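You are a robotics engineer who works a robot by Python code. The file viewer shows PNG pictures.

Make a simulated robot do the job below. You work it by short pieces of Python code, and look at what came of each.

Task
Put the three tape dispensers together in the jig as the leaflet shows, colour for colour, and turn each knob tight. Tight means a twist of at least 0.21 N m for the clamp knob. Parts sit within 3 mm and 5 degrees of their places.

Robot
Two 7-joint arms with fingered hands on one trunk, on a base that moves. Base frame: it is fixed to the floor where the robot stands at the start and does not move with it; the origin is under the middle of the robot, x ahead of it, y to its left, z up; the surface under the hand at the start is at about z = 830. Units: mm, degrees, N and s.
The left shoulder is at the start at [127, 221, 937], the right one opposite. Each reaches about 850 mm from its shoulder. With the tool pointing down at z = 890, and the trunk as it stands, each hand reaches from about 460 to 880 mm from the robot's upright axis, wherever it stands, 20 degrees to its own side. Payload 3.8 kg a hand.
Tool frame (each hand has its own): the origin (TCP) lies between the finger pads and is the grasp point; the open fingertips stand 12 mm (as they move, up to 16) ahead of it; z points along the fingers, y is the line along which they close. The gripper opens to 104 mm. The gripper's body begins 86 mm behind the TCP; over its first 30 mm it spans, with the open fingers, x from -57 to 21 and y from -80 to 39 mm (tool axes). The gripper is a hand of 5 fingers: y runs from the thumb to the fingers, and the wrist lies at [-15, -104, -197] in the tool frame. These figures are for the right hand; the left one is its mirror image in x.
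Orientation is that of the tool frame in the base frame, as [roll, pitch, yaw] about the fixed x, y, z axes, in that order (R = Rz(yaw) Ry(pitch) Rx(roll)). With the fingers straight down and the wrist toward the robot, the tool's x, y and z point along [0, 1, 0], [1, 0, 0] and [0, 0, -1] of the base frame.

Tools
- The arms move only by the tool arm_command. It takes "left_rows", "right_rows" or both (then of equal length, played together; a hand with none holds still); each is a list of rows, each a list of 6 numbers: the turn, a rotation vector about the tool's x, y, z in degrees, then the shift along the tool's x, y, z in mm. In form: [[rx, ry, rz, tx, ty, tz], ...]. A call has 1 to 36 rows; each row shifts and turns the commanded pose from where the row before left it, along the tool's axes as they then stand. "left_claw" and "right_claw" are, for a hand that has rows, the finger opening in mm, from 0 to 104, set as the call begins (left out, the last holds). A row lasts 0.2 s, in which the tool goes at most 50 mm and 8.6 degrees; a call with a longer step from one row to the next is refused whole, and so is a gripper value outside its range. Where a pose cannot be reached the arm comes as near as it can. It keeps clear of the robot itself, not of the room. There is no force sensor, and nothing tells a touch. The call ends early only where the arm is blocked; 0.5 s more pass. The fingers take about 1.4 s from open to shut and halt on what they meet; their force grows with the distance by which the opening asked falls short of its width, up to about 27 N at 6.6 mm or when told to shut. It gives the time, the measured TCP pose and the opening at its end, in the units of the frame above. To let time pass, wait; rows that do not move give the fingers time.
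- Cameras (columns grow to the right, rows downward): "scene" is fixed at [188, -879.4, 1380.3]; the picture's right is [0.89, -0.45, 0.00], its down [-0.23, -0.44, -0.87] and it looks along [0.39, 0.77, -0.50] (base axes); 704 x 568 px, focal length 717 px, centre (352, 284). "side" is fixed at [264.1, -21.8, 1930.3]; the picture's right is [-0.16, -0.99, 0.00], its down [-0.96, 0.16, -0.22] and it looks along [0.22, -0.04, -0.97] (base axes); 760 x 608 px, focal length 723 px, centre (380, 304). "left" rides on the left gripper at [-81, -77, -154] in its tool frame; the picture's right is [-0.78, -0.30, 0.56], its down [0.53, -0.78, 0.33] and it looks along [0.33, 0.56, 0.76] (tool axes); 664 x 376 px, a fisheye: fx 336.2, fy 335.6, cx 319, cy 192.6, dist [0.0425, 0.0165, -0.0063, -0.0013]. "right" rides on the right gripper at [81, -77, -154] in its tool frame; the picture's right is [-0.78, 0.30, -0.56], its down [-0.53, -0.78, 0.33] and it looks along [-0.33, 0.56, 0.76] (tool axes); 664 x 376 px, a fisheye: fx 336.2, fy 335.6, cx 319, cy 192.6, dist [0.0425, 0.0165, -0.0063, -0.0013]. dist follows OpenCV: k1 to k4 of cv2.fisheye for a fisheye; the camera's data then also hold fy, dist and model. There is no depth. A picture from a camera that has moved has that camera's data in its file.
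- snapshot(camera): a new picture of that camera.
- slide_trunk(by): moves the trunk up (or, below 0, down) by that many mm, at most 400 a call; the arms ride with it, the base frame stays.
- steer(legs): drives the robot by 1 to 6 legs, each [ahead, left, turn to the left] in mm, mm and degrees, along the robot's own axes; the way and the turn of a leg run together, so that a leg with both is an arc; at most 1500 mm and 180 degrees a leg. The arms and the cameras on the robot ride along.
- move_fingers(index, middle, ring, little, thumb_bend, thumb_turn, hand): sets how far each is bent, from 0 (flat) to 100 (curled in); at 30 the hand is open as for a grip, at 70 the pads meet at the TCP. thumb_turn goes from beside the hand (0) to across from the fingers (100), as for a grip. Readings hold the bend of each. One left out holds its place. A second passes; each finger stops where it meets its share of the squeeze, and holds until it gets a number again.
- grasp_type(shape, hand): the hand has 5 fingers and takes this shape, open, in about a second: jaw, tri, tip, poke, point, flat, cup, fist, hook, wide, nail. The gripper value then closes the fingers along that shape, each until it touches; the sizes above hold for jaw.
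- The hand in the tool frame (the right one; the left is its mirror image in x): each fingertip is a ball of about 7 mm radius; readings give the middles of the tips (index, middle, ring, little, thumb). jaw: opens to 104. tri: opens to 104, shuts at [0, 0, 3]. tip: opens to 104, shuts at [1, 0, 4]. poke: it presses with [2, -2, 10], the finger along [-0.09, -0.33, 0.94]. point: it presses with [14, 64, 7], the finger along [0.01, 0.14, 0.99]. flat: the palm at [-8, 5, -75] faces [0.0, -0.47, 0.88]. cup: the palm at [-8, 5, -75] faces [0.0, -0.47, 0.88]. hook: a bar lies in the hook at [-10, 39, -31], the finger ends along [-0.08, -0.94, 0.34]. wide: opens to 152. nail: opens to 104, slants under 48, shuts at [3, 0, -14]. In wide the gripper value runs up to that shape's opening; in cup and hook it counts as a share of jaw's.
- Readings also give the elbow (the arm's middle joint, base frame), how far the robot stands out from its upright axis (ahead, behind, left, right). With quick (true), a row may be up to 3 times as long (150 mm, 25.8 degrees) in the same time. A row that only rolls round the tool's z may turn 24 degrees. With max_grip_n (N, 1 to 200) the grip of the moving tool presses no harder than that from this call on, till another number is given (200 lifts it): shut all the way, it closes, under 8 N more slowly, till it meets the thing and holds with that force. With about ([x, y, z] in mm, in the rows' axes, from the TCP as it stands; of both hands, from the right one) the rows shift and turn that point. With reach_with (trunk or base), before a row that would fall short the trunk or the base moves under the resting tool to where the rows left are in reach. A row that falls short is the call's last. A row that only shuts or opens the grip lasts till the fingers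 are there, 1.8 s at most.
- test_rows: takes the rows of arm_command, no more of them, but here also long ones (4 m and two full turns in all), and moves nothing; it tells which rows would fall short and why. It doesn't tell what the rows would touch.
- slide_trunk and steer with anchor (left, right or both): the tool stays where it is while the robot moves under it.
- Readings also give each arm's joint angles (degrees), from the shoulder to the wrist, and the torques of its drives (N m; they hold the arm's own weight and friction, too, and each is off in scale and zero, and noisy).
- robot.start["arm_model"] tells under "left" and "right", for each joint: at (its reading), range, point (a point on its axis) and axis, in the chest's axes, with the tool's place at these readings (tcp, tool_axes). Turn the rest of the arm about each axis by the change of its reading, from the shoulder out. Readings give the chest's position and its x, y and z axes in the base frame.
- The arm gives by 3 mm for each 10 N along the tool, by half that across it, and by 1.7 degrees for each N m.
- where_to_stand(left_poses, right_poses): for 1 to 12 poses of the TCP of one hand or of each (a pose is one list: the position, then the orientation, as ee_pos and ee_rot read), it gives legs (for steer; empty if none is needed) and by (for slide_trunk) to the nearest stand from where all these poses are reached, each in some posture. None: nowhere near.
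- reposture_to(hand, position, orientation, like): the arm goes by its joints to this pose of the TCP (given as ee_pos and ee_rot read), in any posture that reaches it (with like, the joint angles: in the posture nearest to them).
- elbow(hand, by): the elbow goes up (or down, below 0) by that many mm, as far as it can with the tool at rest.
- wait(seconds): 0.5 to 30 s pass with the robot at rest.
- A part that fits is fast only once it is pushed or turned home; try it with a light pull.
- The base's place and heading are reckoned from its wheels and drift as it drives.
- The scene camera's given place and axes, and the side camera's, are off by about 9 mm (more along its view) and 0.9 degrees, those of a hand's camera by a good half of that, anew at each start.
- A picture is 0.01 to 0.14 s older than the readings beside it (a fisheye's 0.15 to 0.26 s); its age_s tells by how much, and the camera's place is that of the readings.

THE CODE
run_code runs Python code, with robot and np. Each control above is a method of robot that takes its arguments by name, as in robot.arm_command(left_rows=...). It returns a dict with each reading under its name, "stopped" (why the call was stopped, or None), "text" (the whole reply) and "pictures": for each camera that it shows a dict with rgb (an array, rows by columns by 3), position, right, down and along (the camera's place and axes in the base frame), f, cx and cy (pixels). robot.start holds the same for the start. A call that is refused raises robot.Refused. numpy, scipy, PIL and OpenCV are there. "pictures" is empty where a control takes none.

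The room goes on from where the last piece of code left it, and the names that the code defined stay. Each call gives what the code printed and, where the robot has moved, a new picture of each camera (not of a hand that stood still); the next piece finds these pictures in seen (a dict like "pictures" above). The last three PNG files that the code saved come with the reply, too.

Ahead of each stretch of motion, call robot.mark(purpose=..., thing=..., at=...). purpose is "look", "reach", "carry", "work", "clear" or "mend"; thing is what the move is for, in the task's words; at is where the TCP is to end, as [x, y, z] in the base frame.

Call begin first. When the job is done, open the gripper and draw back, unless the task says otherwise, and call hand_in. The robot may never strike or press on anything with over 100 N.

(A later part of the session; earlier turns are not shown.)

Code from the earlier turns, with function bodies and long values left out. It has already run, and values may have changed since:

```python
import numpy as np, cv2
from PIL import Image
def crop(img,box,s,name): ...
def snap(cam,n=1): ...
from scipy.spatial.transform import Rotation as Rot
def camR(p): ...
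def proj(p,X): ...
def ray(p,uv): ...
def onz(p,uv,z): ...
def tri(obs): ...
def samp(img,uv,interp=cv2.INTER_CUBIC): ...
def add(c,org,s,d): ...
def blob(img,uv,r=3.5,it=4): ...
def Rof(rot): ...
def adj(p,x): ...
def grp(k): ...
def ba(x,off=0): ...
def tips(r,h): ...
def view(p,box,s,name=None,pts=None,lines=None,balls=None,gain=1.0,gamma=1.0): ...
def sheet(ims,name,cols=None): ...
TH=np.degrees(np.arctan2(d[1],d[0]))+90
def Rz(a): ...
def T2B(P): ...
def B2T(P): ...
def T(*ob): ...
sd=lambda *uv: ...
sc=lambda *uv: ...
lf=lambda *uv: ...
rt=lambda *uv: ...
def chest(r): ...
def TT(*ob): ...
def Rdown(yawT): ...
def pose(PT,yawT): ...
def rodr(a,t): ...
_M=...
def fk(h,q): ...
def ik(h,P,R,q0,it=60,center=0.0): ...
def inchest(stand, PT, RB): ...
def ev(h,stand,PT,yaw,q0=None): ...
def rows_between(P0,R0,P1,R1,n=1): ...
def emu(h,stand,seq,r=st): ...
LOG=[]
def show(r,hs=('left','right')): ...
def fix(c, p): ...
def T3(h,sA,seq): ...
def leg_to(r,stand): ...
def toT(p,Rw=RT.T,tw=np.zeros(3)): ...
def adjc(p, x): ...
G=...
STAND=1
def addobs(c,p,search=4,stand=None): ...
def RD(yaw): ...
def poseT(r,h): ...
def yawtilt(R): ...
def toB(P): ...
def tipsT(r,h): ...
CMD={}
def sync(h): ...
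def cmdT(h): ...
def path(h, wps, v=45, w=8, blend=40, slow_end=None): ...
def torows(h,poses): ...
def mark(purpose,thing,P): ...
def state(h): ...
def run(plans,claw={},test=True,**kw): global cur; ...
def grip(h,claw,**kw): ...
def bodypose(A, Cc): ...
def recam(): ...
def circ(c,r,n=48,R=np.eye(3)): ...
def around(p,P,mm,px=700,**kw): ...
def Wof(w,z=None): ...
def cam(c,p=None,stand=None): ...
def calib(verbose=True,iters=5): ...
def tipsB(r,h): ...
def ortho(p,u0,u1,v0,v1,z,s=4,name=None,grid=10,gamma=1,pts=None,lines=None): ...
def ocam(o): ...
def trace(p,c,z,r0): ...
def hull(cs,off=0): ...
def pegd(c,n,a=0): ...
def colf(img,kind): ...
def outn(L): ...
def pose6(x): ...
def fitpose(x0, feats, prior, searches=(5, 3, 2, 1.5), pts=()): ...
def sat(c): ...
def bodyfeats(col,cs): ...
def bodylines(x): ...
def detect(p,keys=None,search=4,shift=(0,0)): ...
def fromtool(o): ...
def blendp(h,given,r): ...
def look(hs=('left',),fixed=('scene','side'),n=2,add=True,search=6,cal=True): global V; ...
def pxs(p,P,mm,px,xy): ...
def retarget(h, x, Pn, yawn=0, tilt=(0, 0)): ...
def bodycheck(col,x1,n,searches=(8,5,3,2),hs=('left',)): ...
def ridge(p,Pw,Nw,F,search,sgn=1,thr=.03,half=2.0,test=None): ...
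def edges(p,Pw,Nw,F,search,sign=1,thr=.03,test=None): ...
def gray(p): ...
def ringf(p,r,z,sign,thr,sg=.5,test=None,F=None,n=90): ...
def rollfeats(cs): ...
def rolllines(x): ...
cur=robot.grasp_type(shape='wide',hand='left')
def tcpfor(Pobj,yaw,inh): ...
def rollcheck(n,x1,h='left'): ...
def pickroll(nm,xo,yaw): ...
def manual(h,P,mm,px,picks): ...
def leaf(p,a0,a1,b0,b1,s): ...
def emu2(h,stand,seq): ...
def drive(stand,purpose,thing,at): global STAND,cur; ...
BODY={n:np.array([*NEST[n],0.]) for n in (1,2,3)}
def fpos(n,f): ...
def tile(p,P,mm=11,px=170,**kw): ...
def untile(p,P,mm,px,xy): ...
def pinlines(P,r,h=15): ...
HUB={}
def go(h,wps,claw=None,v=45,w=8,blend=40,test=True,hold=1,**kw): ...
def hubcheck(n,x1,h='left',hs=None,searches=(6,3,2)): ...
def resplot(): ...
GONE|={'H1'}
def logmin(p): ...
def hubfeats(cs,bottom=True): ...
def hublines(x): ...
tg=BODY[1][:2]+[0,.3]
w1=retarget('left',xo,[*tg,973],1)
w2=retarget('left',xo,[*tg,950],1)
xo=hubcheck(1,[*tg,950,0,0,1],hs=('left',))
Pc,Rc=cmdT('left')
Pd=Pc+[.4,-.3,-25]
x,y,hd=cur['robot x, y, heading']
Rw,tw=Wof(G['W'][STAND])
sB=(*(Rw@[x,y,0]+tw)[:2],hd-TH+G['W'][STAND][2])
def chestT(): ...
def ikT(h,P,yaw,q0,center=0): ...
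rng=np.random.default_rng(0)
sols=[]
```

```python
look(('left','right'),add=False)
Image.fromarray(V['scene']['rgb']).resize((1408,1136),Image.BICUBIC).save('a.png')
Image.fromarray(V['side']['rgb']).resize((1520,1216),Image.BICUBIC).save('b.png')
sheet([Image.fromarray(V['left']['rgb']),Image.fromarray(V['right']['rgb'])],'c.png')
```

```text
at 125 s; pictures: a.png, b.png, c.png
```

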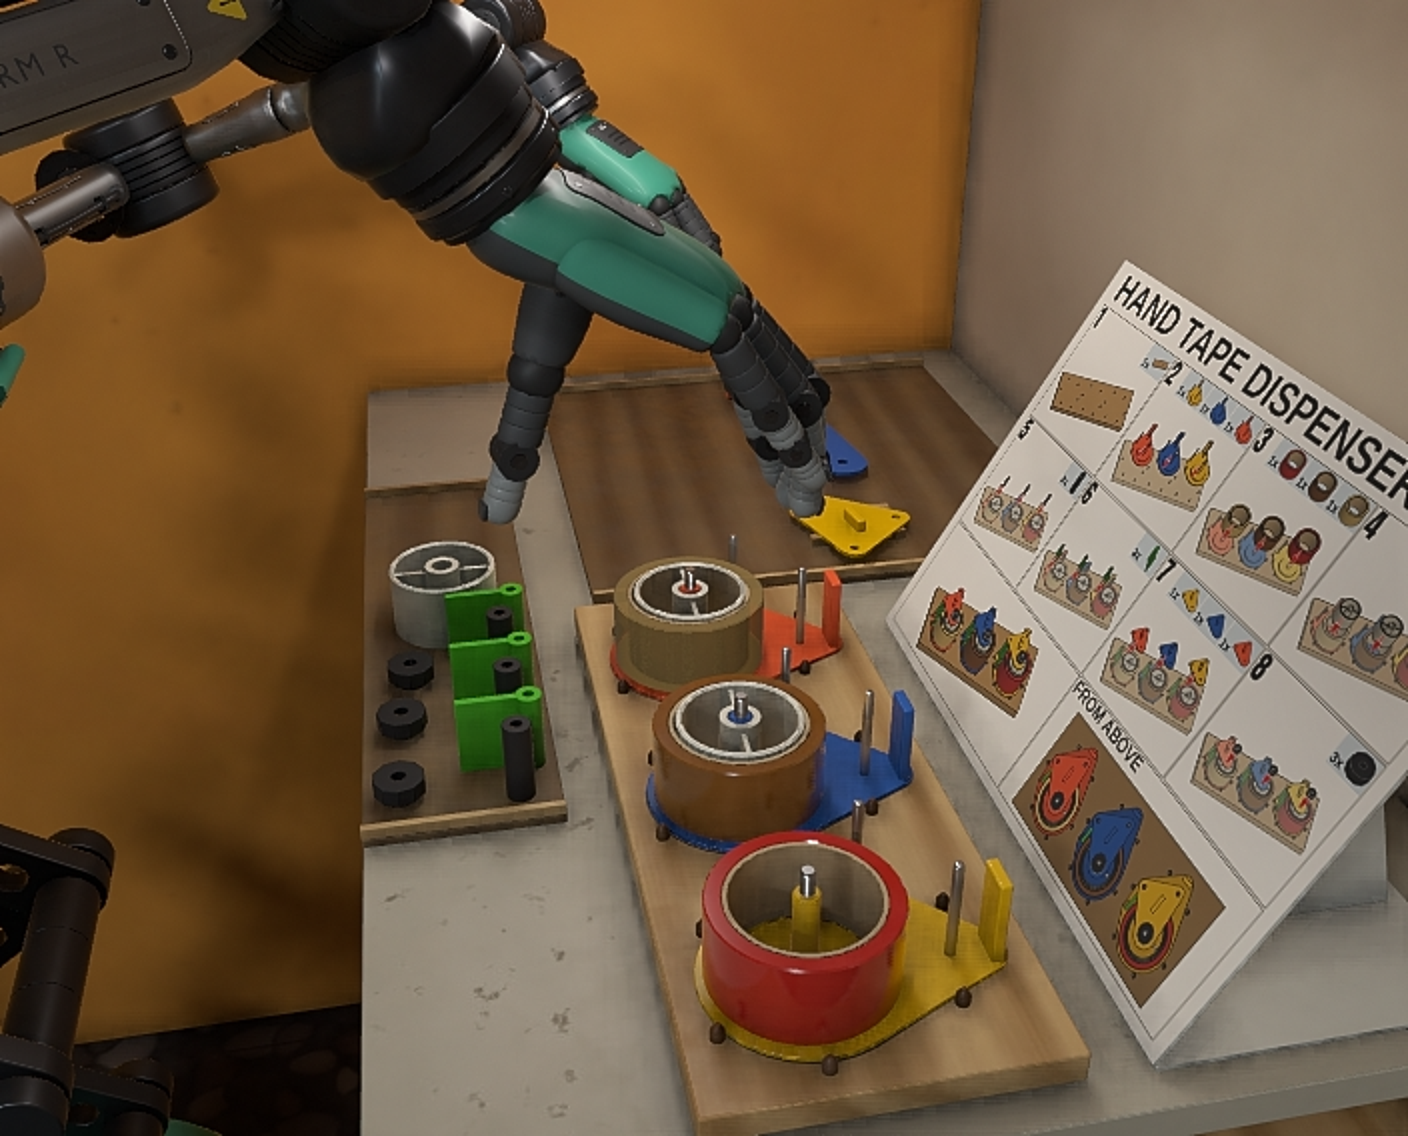

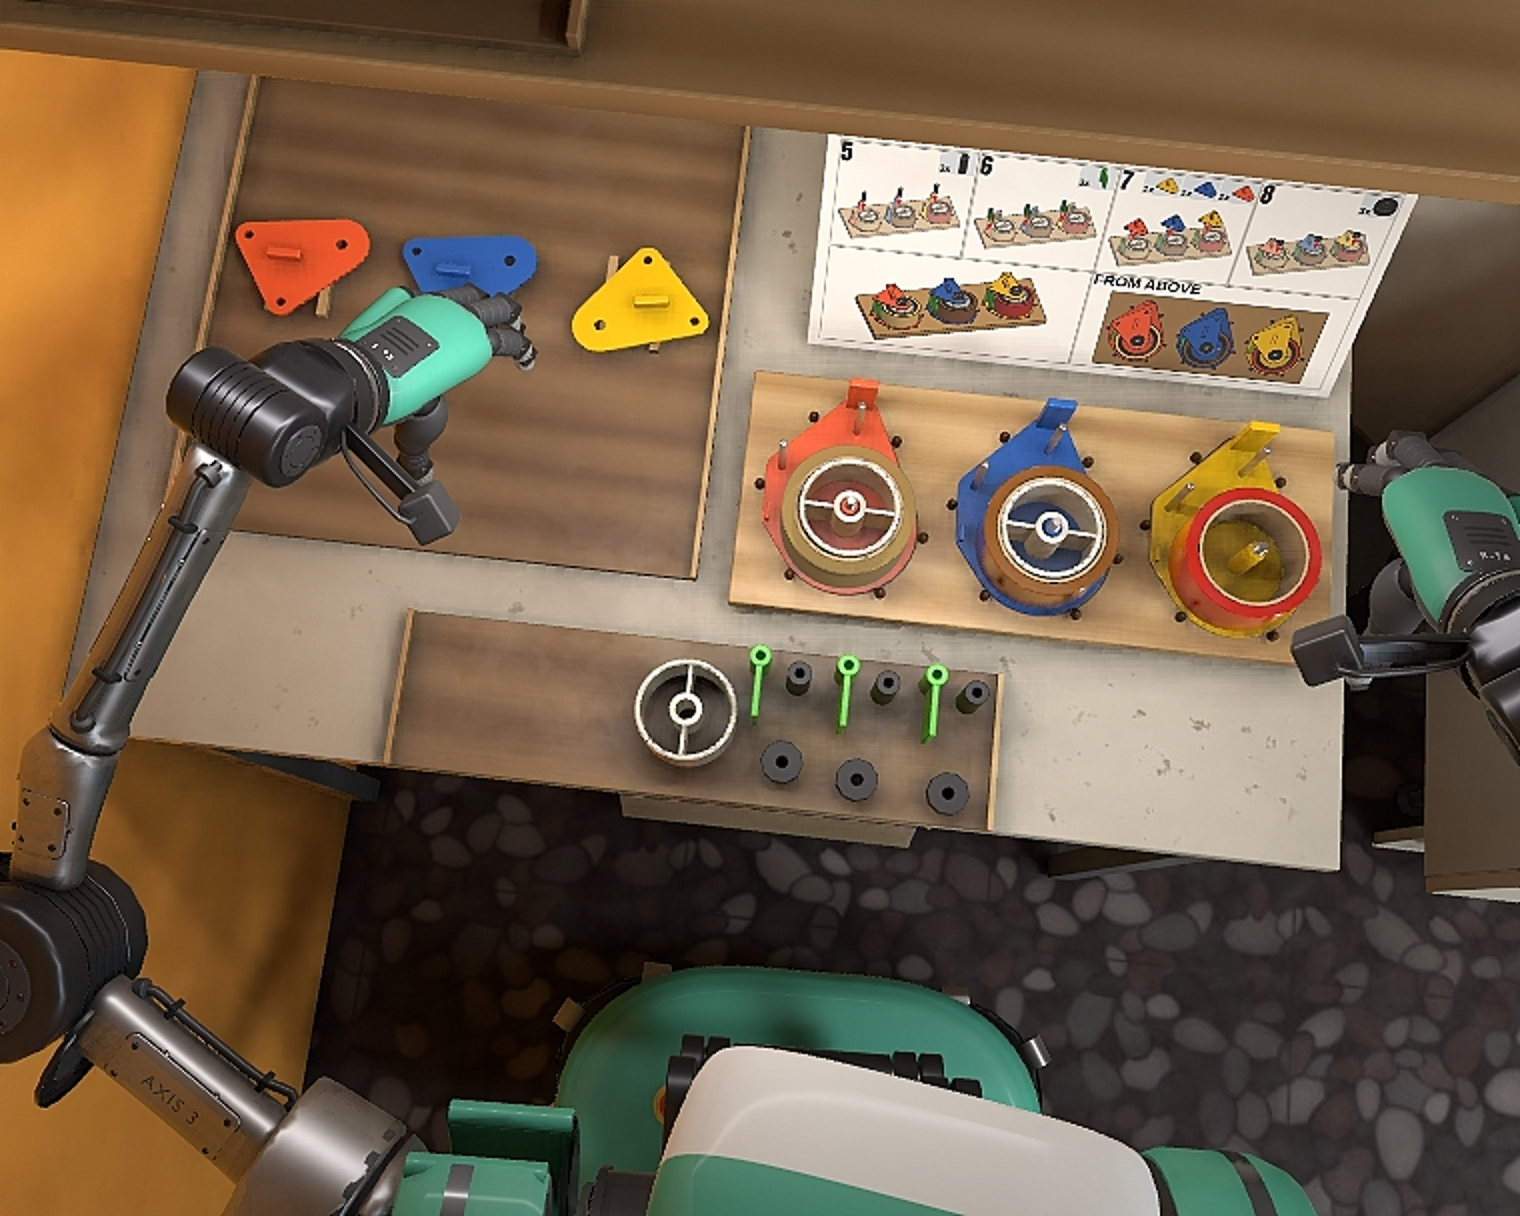

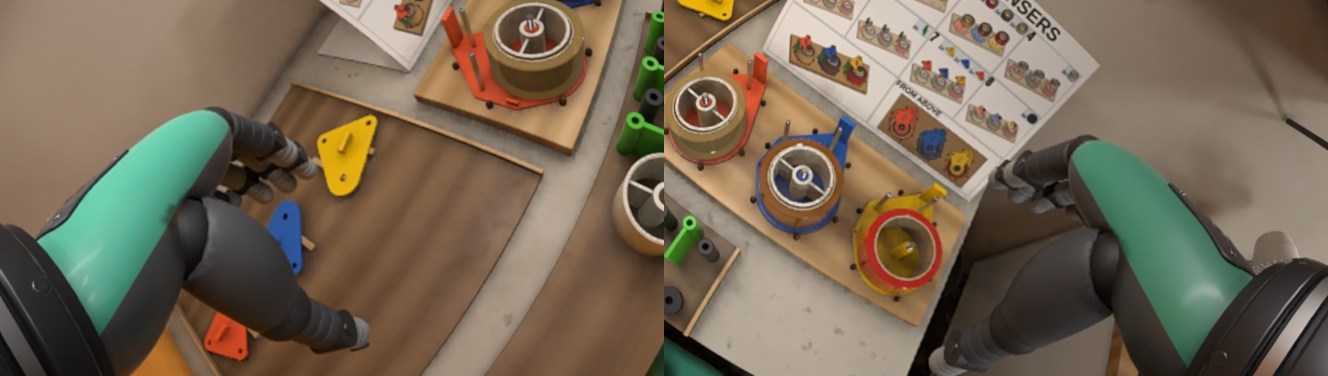

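```python
q0=np.array(cur['right_joint angles'],float); print(q0,_M['right']['rg'].T)
Pt=np.array([420,50,1010.]); 
for like in ([110,31,-67,117,76,-91,56],[117,33,-74,117,80,-85,57],[90,40,-50,117,70,-90,50]):
    q1,e,pts=ikT('right',Pt,35,like); print(q1.round(),round(e,1),'elbow',pts[3].round())
q1,e,pts=ikT('right',Pt,35,[110,31,-67,117,76,-91,56])
c,Rch=chestT()
for s in np.linspace(0,1,11):
    p,r,pts,axs=fk('right',q0+(q1-q0)*s); print(round(s,1),(Rch@p+c).round(),yawtilt(Rch@r).round(),'elb',(Rch@pts[3]+c).round(),'wr',(Rch@pts[5]+c).round())
# follow-up poses from that posture
def chain(h,q,seq,n=8):
    Pp,Rp=None,None
    for P_,y_ in seq:
        if Pp is None: q,e,pts=ikT(h,P_,y_,q)
        else:
            for s in np.linspace(0,1,n+1)[1:]: q,e,pts=ikT(h,np.array(Pp)+(np.array(P_)-Pp)*s,yp+(y_-yp)*s,q)
        Pp,yp=np.array(P_,float),y_; print(P_,y_,'q',q.round(),'e',round(e,1),'elb',pts[3].round())
    return q
chain('right',q1,[(Pt,35),((405,112,887),35),((405,112,990),35),((565,-291,990),-55),((565,-291,920),-55),((565,-291,990),-55),((440,-98,890),0),((641,-291,915),0),((440,32,890),0),((641,8,915),0),((424,62,890),90),((579,62,915),90),((579,-237,915),90)])
```

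```text
[  6.1 126.2  35.2 108.1 110.5 -69.   38. ] [[ -66.  -23. -147.    2. -164. -115. -172.]
 [ 170.  147.  147.  144.  164.  115.  172.]]
[108.  24. -71. 115.  72. -87.  57.] 0.0 elbow [ 345. -335. 1105.]
[115.  26. -77. 115.  76. -82.  58.] 0.0 elbow [ 338. -343. 1134.]
[ 98.  20. -61. 115.  64. -96.  53.] 0.0 elbow [ 352. -316. 1059.]
0.0 [ 493. -278. 1128.] [ 2. -0.  0.] elb [ 122. -475. 1254.] wr [ 390. -297. 1325.]
0.1 [ 487. -343. 1120.] [-6.  1.  7.] elb [  95. -508. 1213.] wr [ 377. -370. 1312.]
0.2 [ 483. -379. 1094.] [-11.   2.  14.] elb [  84. -530. 1163.] wr [ 371. -421. 1283.]
0.3 [ 486. -382. 1062.] [-12.   1.  21.] elb [  91. -541. 1112.] wr [ 376. -444. 1246.]
0.4 [ 496. -354. 1032.] [-10.  -1.  26.] elb [ 116. -541. 1066.] wr [ 393. -439. 1212.]
0.5 [ 507. -299. 1013.] [-4. -4. 29.] elb [ 154. -528. 1032.] wr [ 415. -404. 1188.]
0.6 [ 512. -227. 1007.] [ 3. -8. 29.] elb [ 200. -505. 1013.] wr [ 435. -346. 1180.]
0.7 [ 505. -147. 1010.] [ 12. -10.  26.] elb [ 249. -473. 1013.] wr [ 441. -269. 1186.]
0.8 [ 485.  -69. 1016.] [ 20. -11.  19.] elb [ 293. -432. 1030.] wr [ 428. -184. 1200.]
0.9 [ 454.   -1. 1018.] [28. -7. 10.] elb [ 327. -386. 1063.] wr [ 394.  -99. 1210.]
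1.0 [ 420.   50. 1010.] [35.  0. -0.] elb [ 345. -335. 1105.] wr [ 343.  -22. 1207.]
[ 420.   50. 1010.] 35 q [108.  24. -71. 115.  72. -87.  57.] e 0.0 elb [ 345. -335. 1105.]
(405, 112, 887) 35 q [ 99.  15. -85. 113.  54. -80.  67.] e 0.0 elb [ 357. -287. 1054.]
(405, 112, 990) 35 q [108.  13. -74. 109.  66. -87.  62.] e 0.0 elb [ 357. -277. 1103.]
(565, -291, 990) -55 q [ 108.   50.  -77.  100.   58. -113.   95.] e 0.0 elb [ 281. -450. 1097.]
(565, -291, 920) -55 q [ 102.   52.  -81.  104.   54. -107.  100.] e 0.1 elb [ 275. -457. 1072.]
(565, -291, 990) -55 q [ 108.   50.  -77.  100.   58. -113.   95.] e 0.1 elb [ 281. -450. 1097.]
(440, -98, 890) 0 q [ 99.  47. -82. 133.  53. -93.  85.] e 0.0 elb [ 292. -438. 1057.]
(641, -291, 915) 0 q [100.  57. -79.  92.  66. -68.  39.] e 0.0 elb [ 257. -474. 1066.]
(440, 32, 890) 0 q [100.  19. -85. 116.  52. -99.  94.] e 0.0 elb [ 353. -311. 1059.]
(641, 8, 915) 0 q [103.  14. -83.  74.  55. -79.  63.] e 0.0 elb [ 358. -281. 1074.]
(424, 62, 890) 90 q [ 94.  27. -77. 104.  92. -64. -14.] e 0.0 elb [ 339. -351. 1032.]
(579, 62, 915) 90 q [ 98.  10. -73.  59. 101. -73. -43.] e 0.0 elb [ 359. -266. 1055.]
(579, -237, 915) 90 q [ 92.  48. -65.  72. 111. -87. -64.] e 0.0 elb [ 288. -441. 1043.]
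at 125 s; pictures: none, as the robot has not moved
```

```python
Pt=np.array([408,105,990.]); q1,e,pts=ikT('right',Pt,35,[112,20,-73,112,70,-85,58]); print(q1.round(),e)
Rw,tw=Wof(G['W'][STAND])
mark('reach','hub 3',[405,112,887])
cur=robot.reposture_to(hand='right',position=[float(a) for a in toB(Pt)],orientation=[float(a) for a in Rot.from_matrix(Rw.T@RD(35)).as_euler('xyz',degrees=True)],like=[float(a) for a in q1]); LOG.append(cur)
print(cur['stopped']); CMD['right']=(toB(Pt),Rw.T@RD(35)); state('right'); state('left')
look(('right','left'))
sheet([around(V['right'],HUB[3][:3],110,800,lines=hublines(np.array(HUB[3]))),around(V['scene'],HUB[3][:3]+[0,0,40],120,800,lines=hublines(np.array(HUB[3])))],'a.png'); print(HUB[3])
```

```text
[110.  15. -76. 110.  68. -85.  62.] 0.010548524118615293
None
right P [408.6 105.2 990. ] yaw/tilt [34.83  0.25 -0.19] meas-cmd [0.63 0.17 0.04] [-0.19 -0.25 -0.17] gap 103.9 elb [ 358. -282. 1100.] q [109.  14. -74. 110.  67. -88.  62.] t 129.4
left P [ 568.9  268.7 1021.1] yaw/tilt [-29.77   0.17  -0.1 ] meas-cmd [-0.84 -1.17  1.03] [-0.1  -0.17  0.22] gap 87.3 elb [ 195.  446. 1098.] q [116.  64. -82.  90.  98. -72.  -4.] t 129.4
obs right 6 median px err [-0.64  1.32]
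obs left 9 median px err [ 0.62 -1.18]
rms 1.03 E [-1.32  5.73  5.24 -0.62  0.15 -0.34] [ 0.13 -2.73  0.56  0.44  0.18 -0.13] z 5.56 W [ 0.87 -2.48  0.06] sd 1.0945389030529706 [0.64 0.92 0.09] last n [ 0.25  0.74  1.08 -0.05 -0.11  0.05]
[405.23 112.29 889.     0.     0.    90.12]
at 129 s; pictures: scene, right, side, a.png
```

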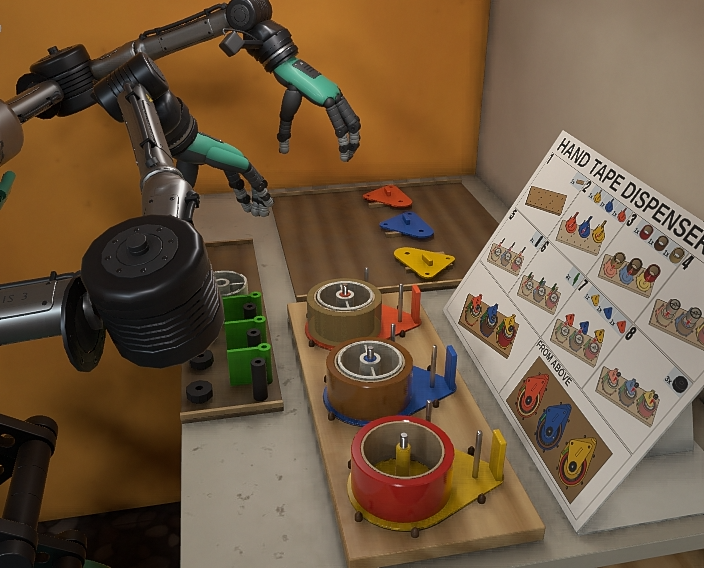

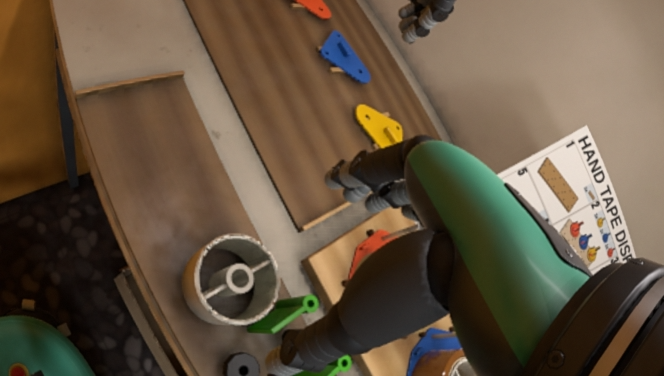

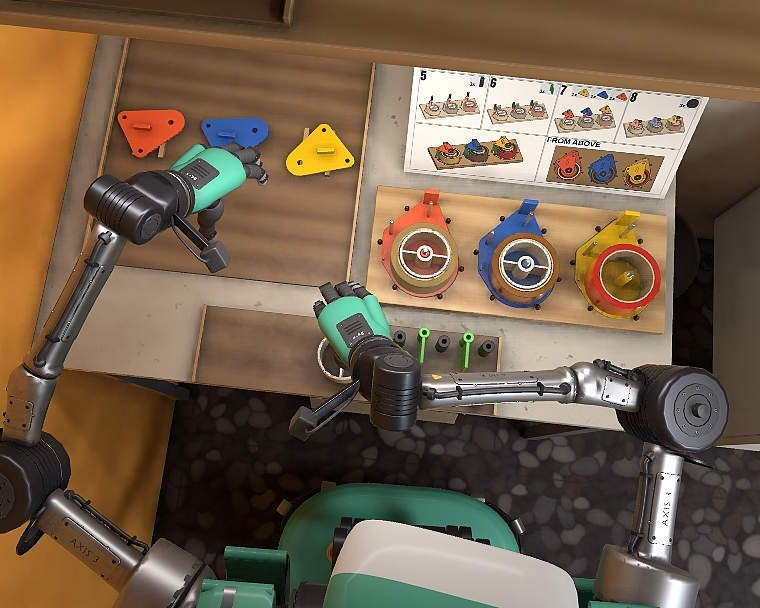

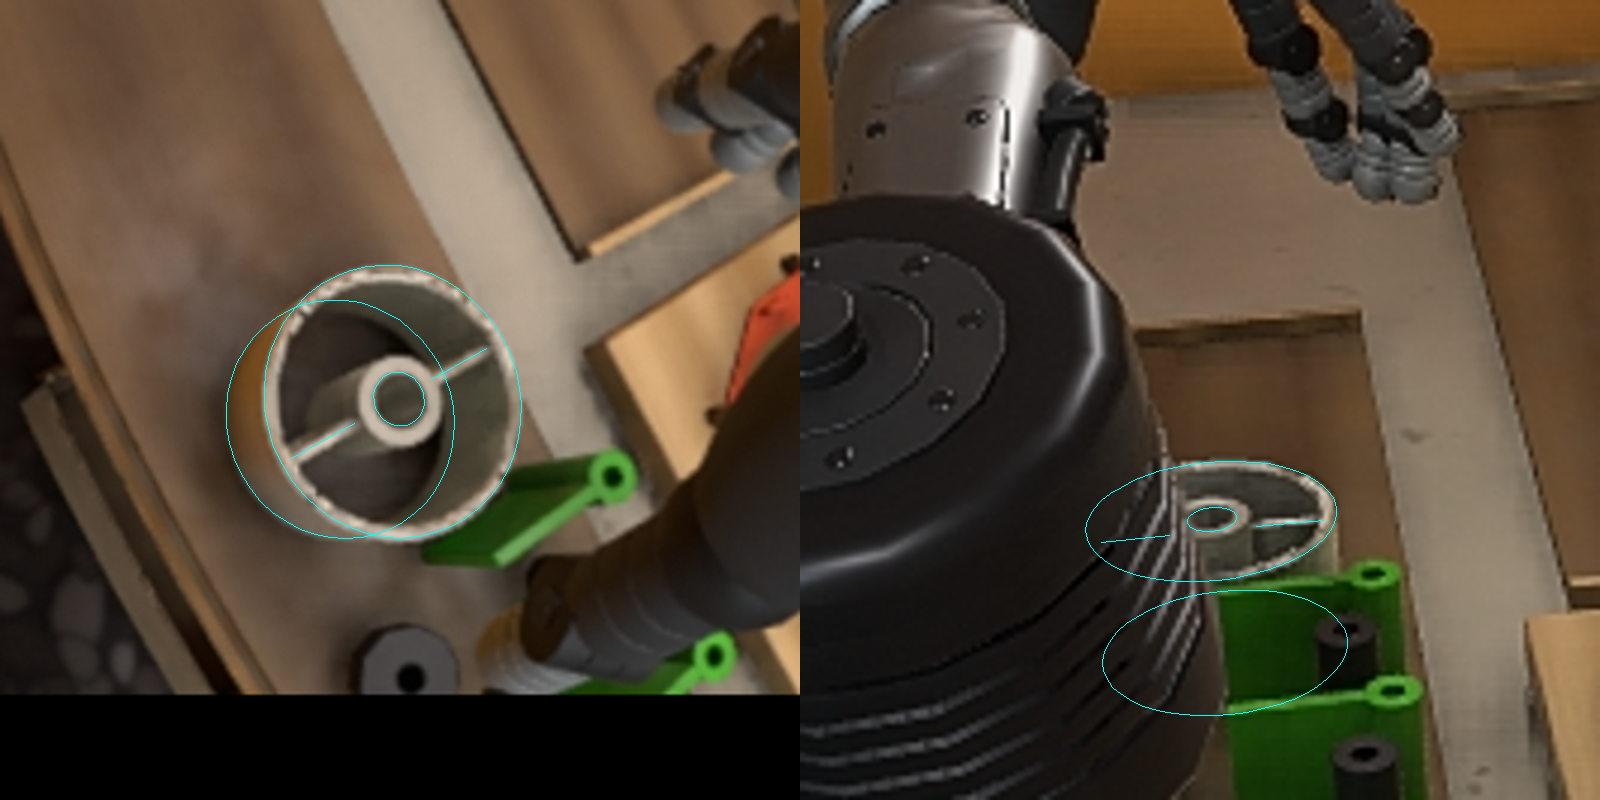

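```python
Pg=np.array([405.2,112.3,887])+2*RD(35)[:,0]
mark('reach','hub 3',Pg)
go('right',[(Pg+[0,0,45],35),(Pg,35)],claw=92,v=[40,22],blend=15,hold=0)
grip('right',65)
look(('right',),add=False)
x,M=fitpose(HUB[3],hubfeats([V['right']]),np.array([3,3,1,1,1,3]),searches=(4,2))
around(V['right'],x[:3],80,900,lines=hublines(x)).save('a.png')
```

```text
5 rows right P [404.1 111.2 886. ] yaw/tilt [34.82  0.    0.  ] meas-cmd [ 0.01 -2.78 -1.04] [ 0.   -0.   -0.18] gap 90.1 elb [ 359. -284. 1046.] q [100.  14. -84. 114.  55. -80.  67.] t 130.8
1 rows right P [403.7 111.6 885.9] yaw/tilt [34.82  0.06 -0.08] meas-cmd [-0.32 -2.35 -1.14] [-0.08 -0.06 -0.18] gap 64.8 elb [ 360. -283. 1052.] q [100.  14. -85. 114.  54. -81.  67.] t 132.2
tips [[5.1, 41.9, 3.5], [-10.9, 42.9, 4.4], [-28.0, 38.5, 0.3], [-42.1, 38.6, -11.9], [-0.3, -38.9, 3.3]] bend [43.0, 42.0, 47.0, 47.0, 47.0, 99.0]
fit [409.03 111.54 887.35   1.52   0.8   89.28] sd [0.21 0.08 0.33 0.2  0.42 0.31] n [54, 26, 19, 9] med 0.71
at 132 s; pictures: scene, right, side, a.png
```

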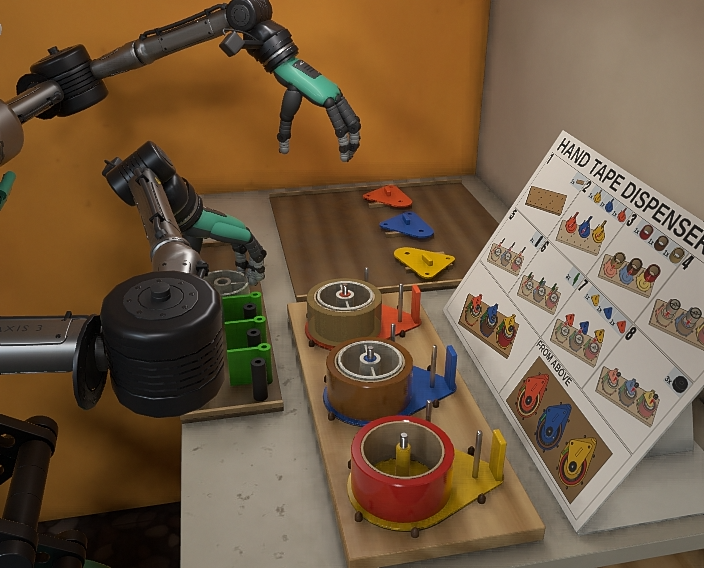

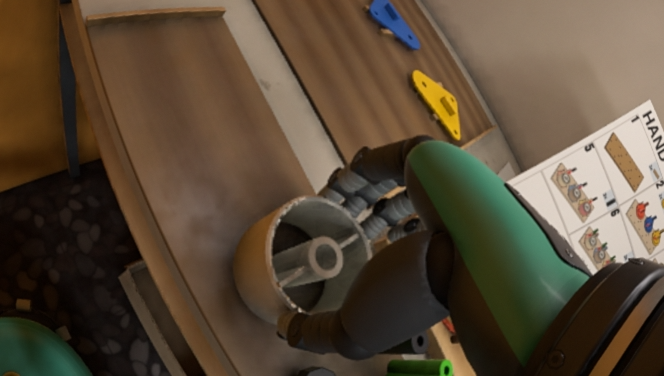

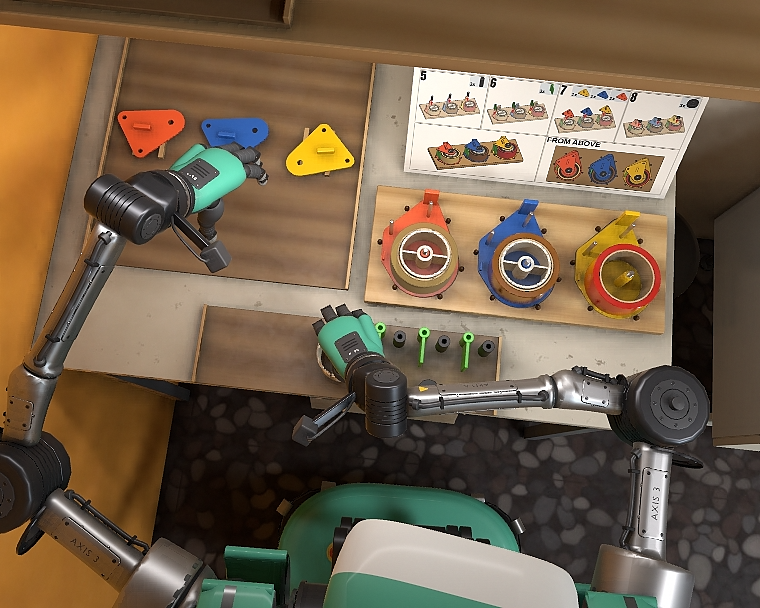

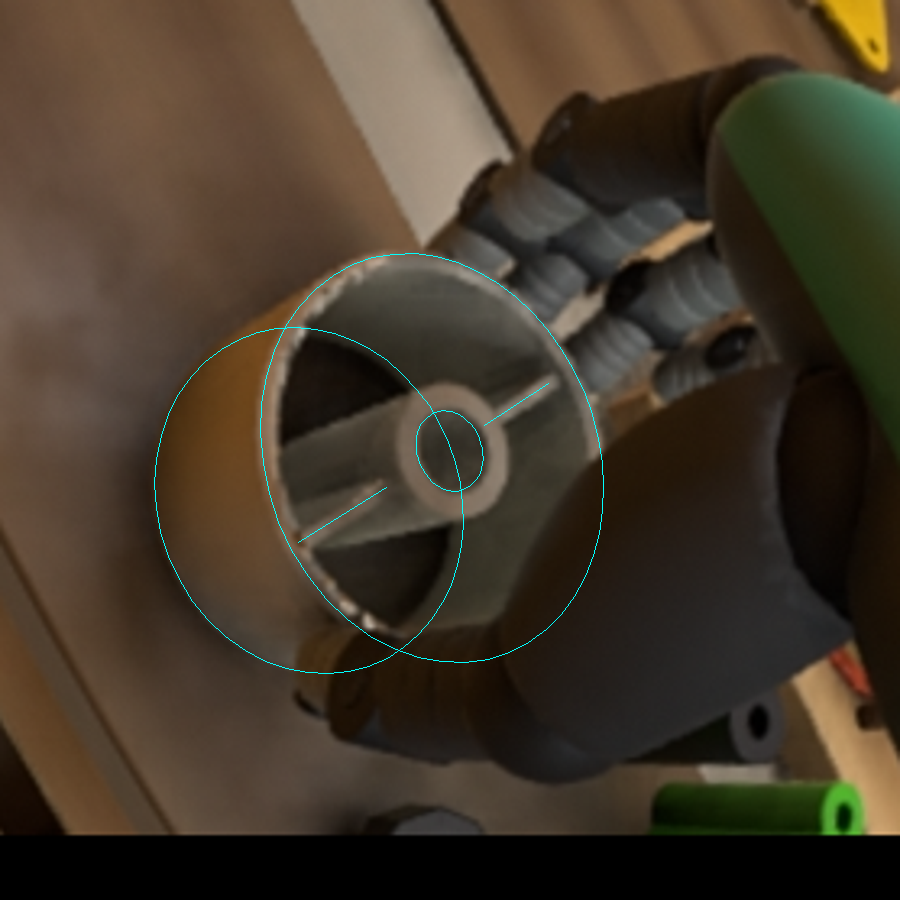

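```python
GONE.add('H3')
Pm,Rm=poseT(cur,'right'); inh=Rm.T@(np.array([408.3,111.6,888.3])-Pm); print(inh)
S=fpos(3,'S'); Ph=tcpfor([S[0],S[1],978],-55,inh); P0,_=cmdT('right')
mark('carry','hub 3',Ph-[0,0,53])
go('right',[(P0+[0,0,108],35),(Ph+[0,0,18],-55),(Ph,-55)],v=[35,48,20],blend=[35,15])
x=hubcheck(3,[S[0],S[1],978,0,0,0],h='right')
```

```text
[-2.6   3.76 -2.44]
18 rows right P [ 564.1 -287.2  974.7] yaw/tilt [-55.08   0.06  -0.08] meas-cmd [-0.19 -0.44 -0.9 ] [-0.08 -0.06 -0.08] gap 67.0 elb [ 272. -449. 1129.] q [ 120.   51.  -95.  102.   65. -106.  101.] t 137.1
obs right 5 median px err [ 0.2  -4.09]
rms 1.03 E [-1.26  5.63  5.22 -0.61  0.14 -0.33] [ 0.09 -2.3   0.52  0.43  0.21 -0.14] z 5.58 W [ 0.73 -2.3   0.06] sd 1.089736463990715 [0.61 0.89 0.08] last n [-0.47  1.07  0.18 -0.27 -0.   -0.19]
fit [ 562.15 -289.16  977.76    1.85   -0.38   -0.58] sd [0.07 0.07 0.09 0.16 0.23 0.26] n [57, 21, 21, 31, 50, 8, 4, 37, 55, 9, 9, 5] med 0.99
bottom centre [ 562.49 -287.61  929.79] off [-1.86  3.71]
at 137 s; pictures: scene, right, side, a.png
```

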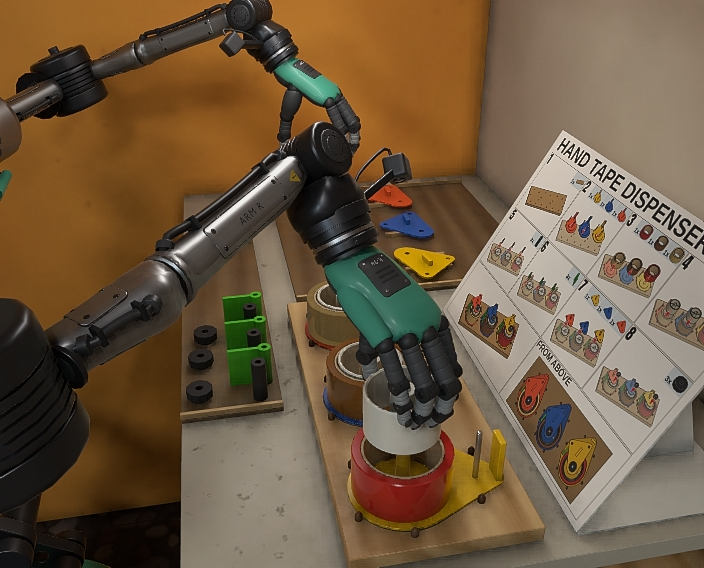

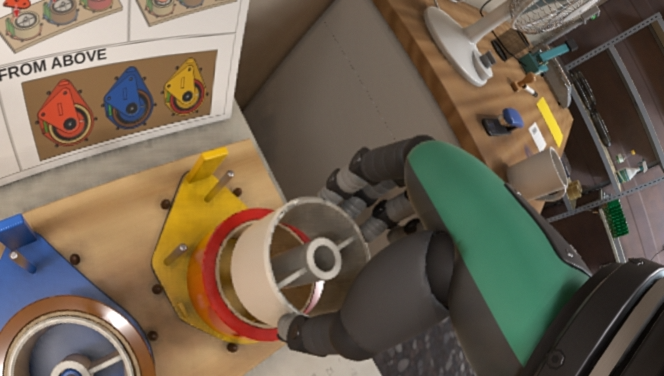

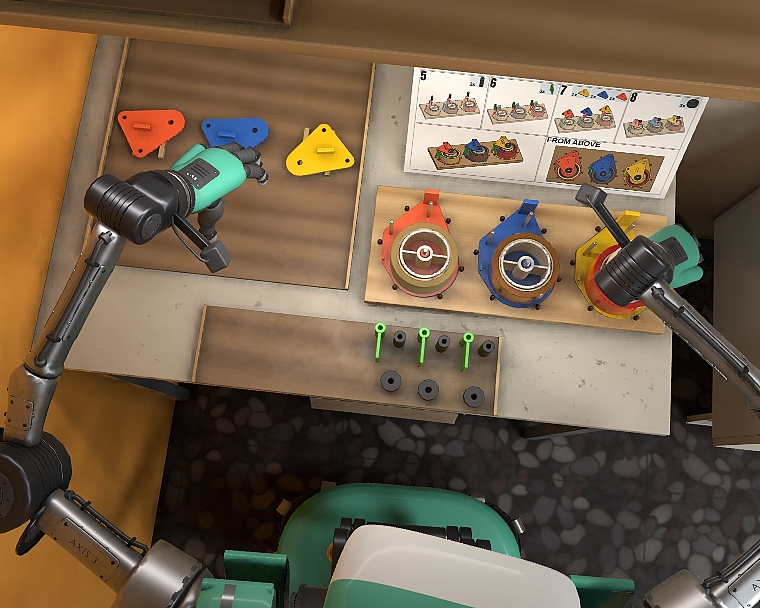

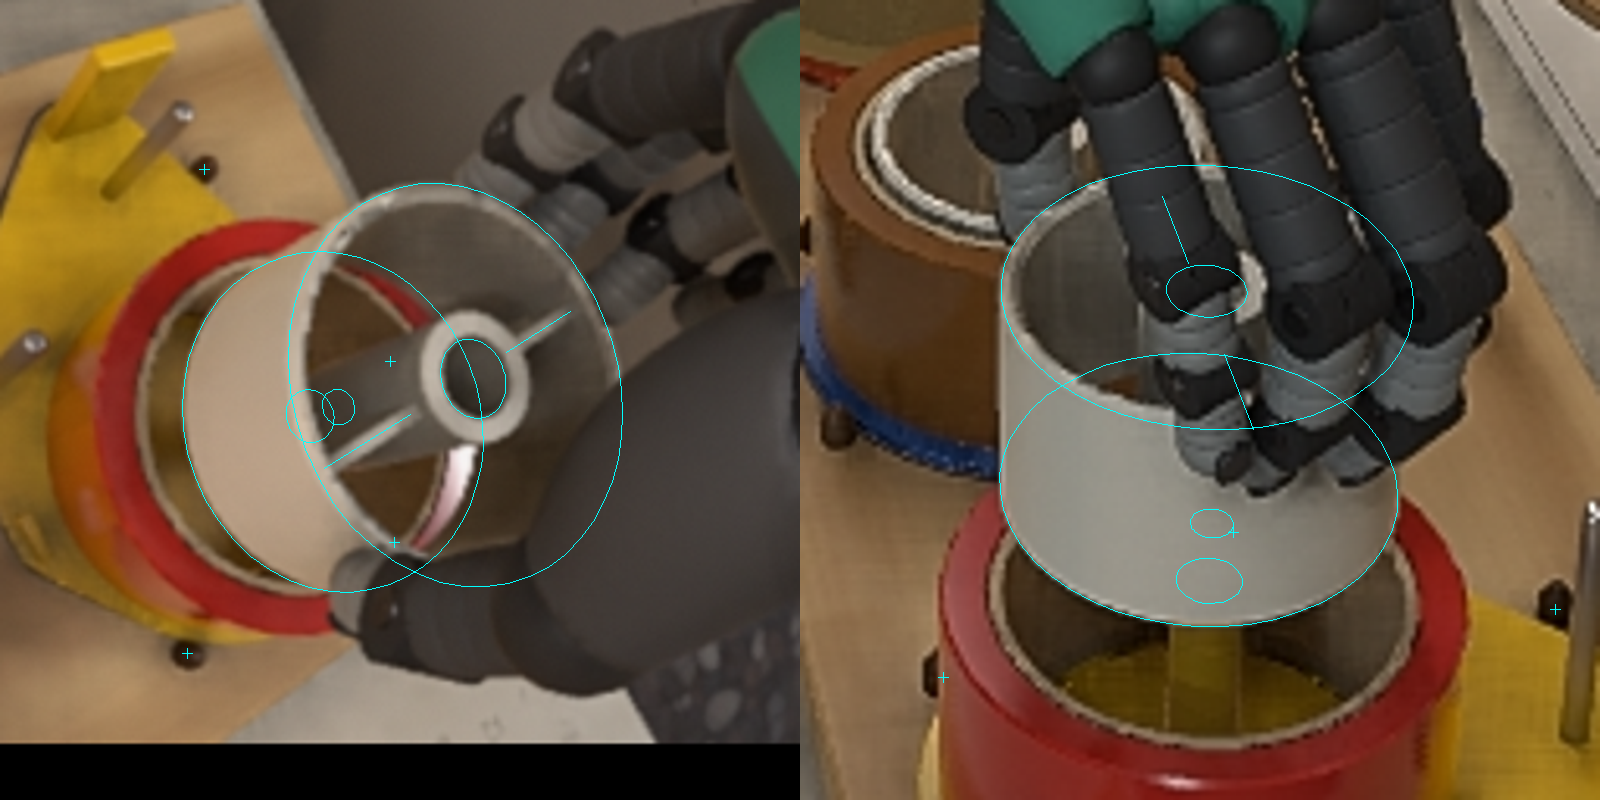

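```python
w1=retarget('right',x,[S[0],S[1],974]); w2=retarget('right',x,[S[0],S[1],958.5])
go('right',[w1,w2],v=[4,7],blend=2)
x=hubcheck(3,[S[0],S[1],958.5,0,0,0],h='right',searches=(4,2,2))
```

```text
6 rows right P [ 564.1 -288.1  957.2] yaw/tilt [-54.54  -0.31  -1.81] meas-cmd [-2.23  0.65  0.96] [ 0.04 -0.08 -0.15] gap 66.6 elb [ 274. -450. 1122.] q [ 118.   50.  -96.  102.   63. -105.  101.] t 138.8
obs right 6 median px err [-0.24 -0.94]
rms 1.05 E [-1.22  5.63  5.24 -0.61  0.13 -0.34] [ 0.04 -2.24  0.51  0.43  0.22 -0.15] z 5.59 W [ 0.7  -2.29  0.07] sd 1.0850791028844504 [0.59 0.87 0.08] last n [-0.16  0.14  0.17 -0.06  0.01 -0.09]
fit [ 563.78 -290.33  958.95    0.18   -0.43    0.17] sd [0.07 0.07 0.1  0.15 0.19 0.27] n [56, 23, 21, 32, 49, 12, 6, 38, 35, 7, 13, 17] med 0.96
bottom centre [ 564.14 -290.18  910.96] off [-0.2   1.14]
at 139 s; pictures: scene, right, side, a.png
```

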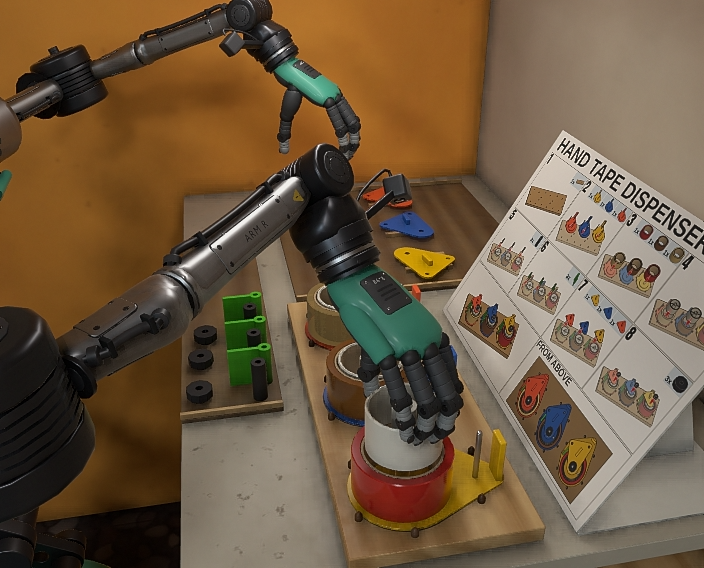

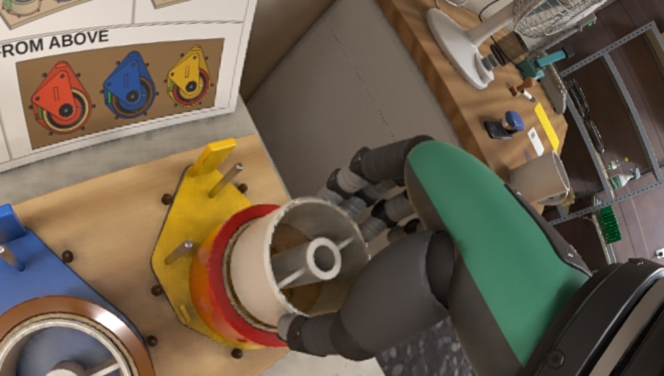

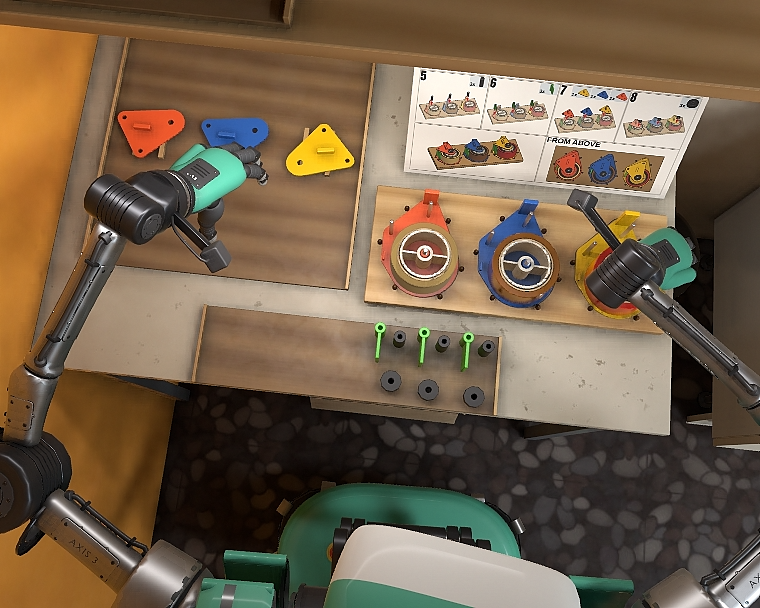

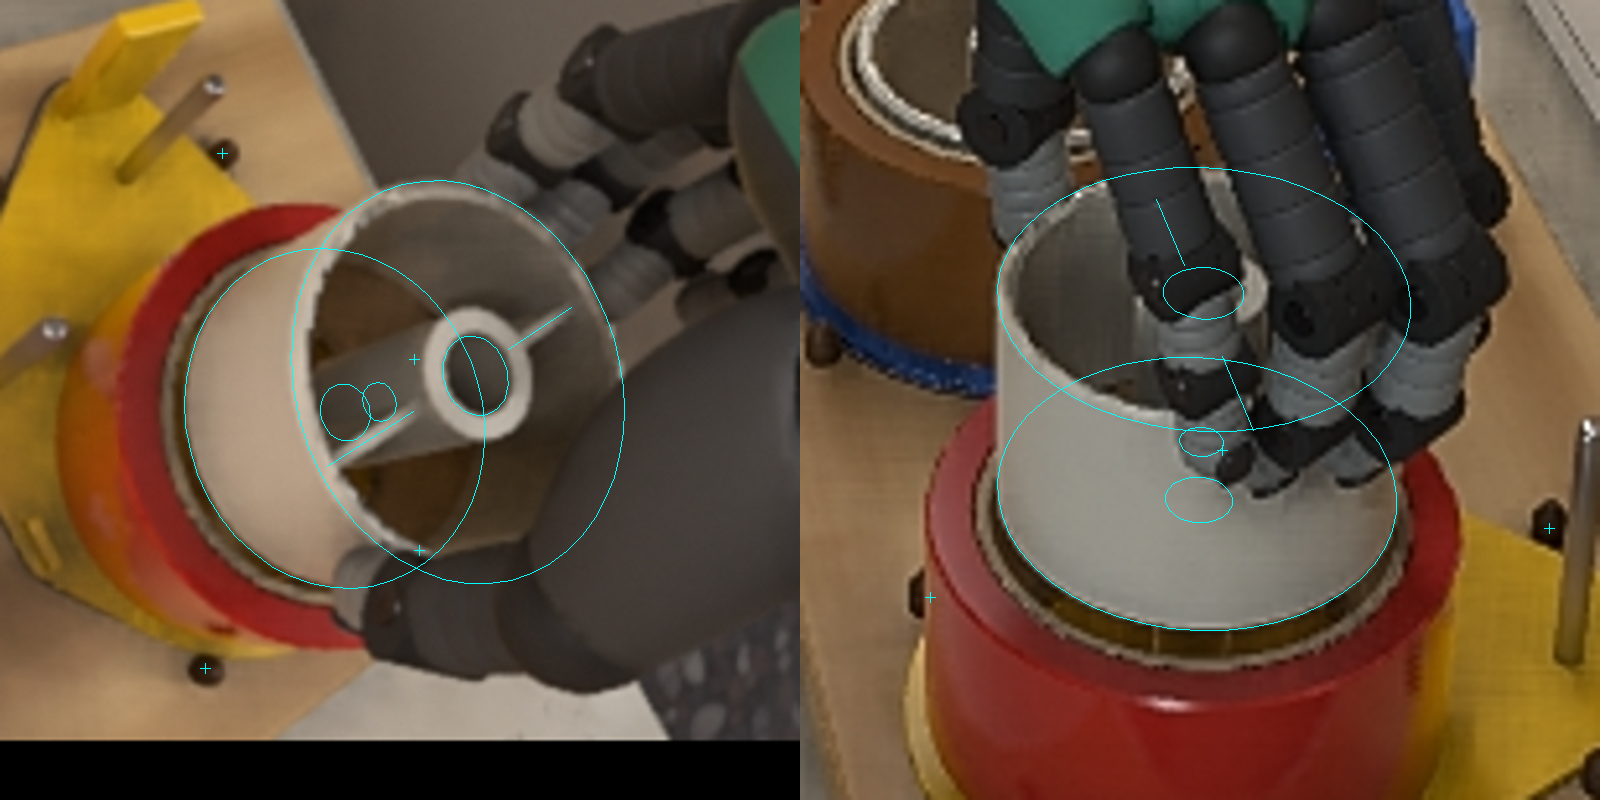

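```python
w1=retarget('right',x,[S[0],S[1]+.2,957.5]); w2=retarget('right',x,[S[0],S[1]+.2,944])
go('right',[w1,w2],v=[2,6],blend=1)
x=hubcheck(3,[S[0],S[1],944,0,0,0],h='right',searches=(4,2,2))
```

```text
6 rows right P [ 566.1 -288.2  941.5] yaw/tilt [-54.52  -0.88  -2.22] meas-cmd [-0.75  1.3   0.23] [-0.18  0.06  0.02] gap 66.5 elb [ 274. -450. 1117.] q [ 117.   50.  -96.  102.   62. -104.  102.] t 140.5
obs right 5 median px err [-0.51 -2.94]
rms 1.05 E [-1.19  5.61  5.27 -0.61  0.12 -0.34] [ 0.07 -2.13  0.59  0.43  0.23 -0.16] z 5.63 W [ 0.6  -2.15  0.06] sd 1.081208231292635 [0.57 0.86 0.08] last n [-0.11  0.59  0.39 -0.23 -0.01 -0.16]
fit [ 564.19 -291.35  943.51    0.73    0.99   -0.79] sd [0.07 0.1  0.15 0.18 0.3  0.34] n [58, 25, 21, 24, 49, 8, 4, 9, 43, 7, 8, 15] med 1.24
bottom centre [ 563.37 -290.72  895.52] off [-0.97  0.6 ]
at 140 s; pictures: scene, right, side, a.png
```

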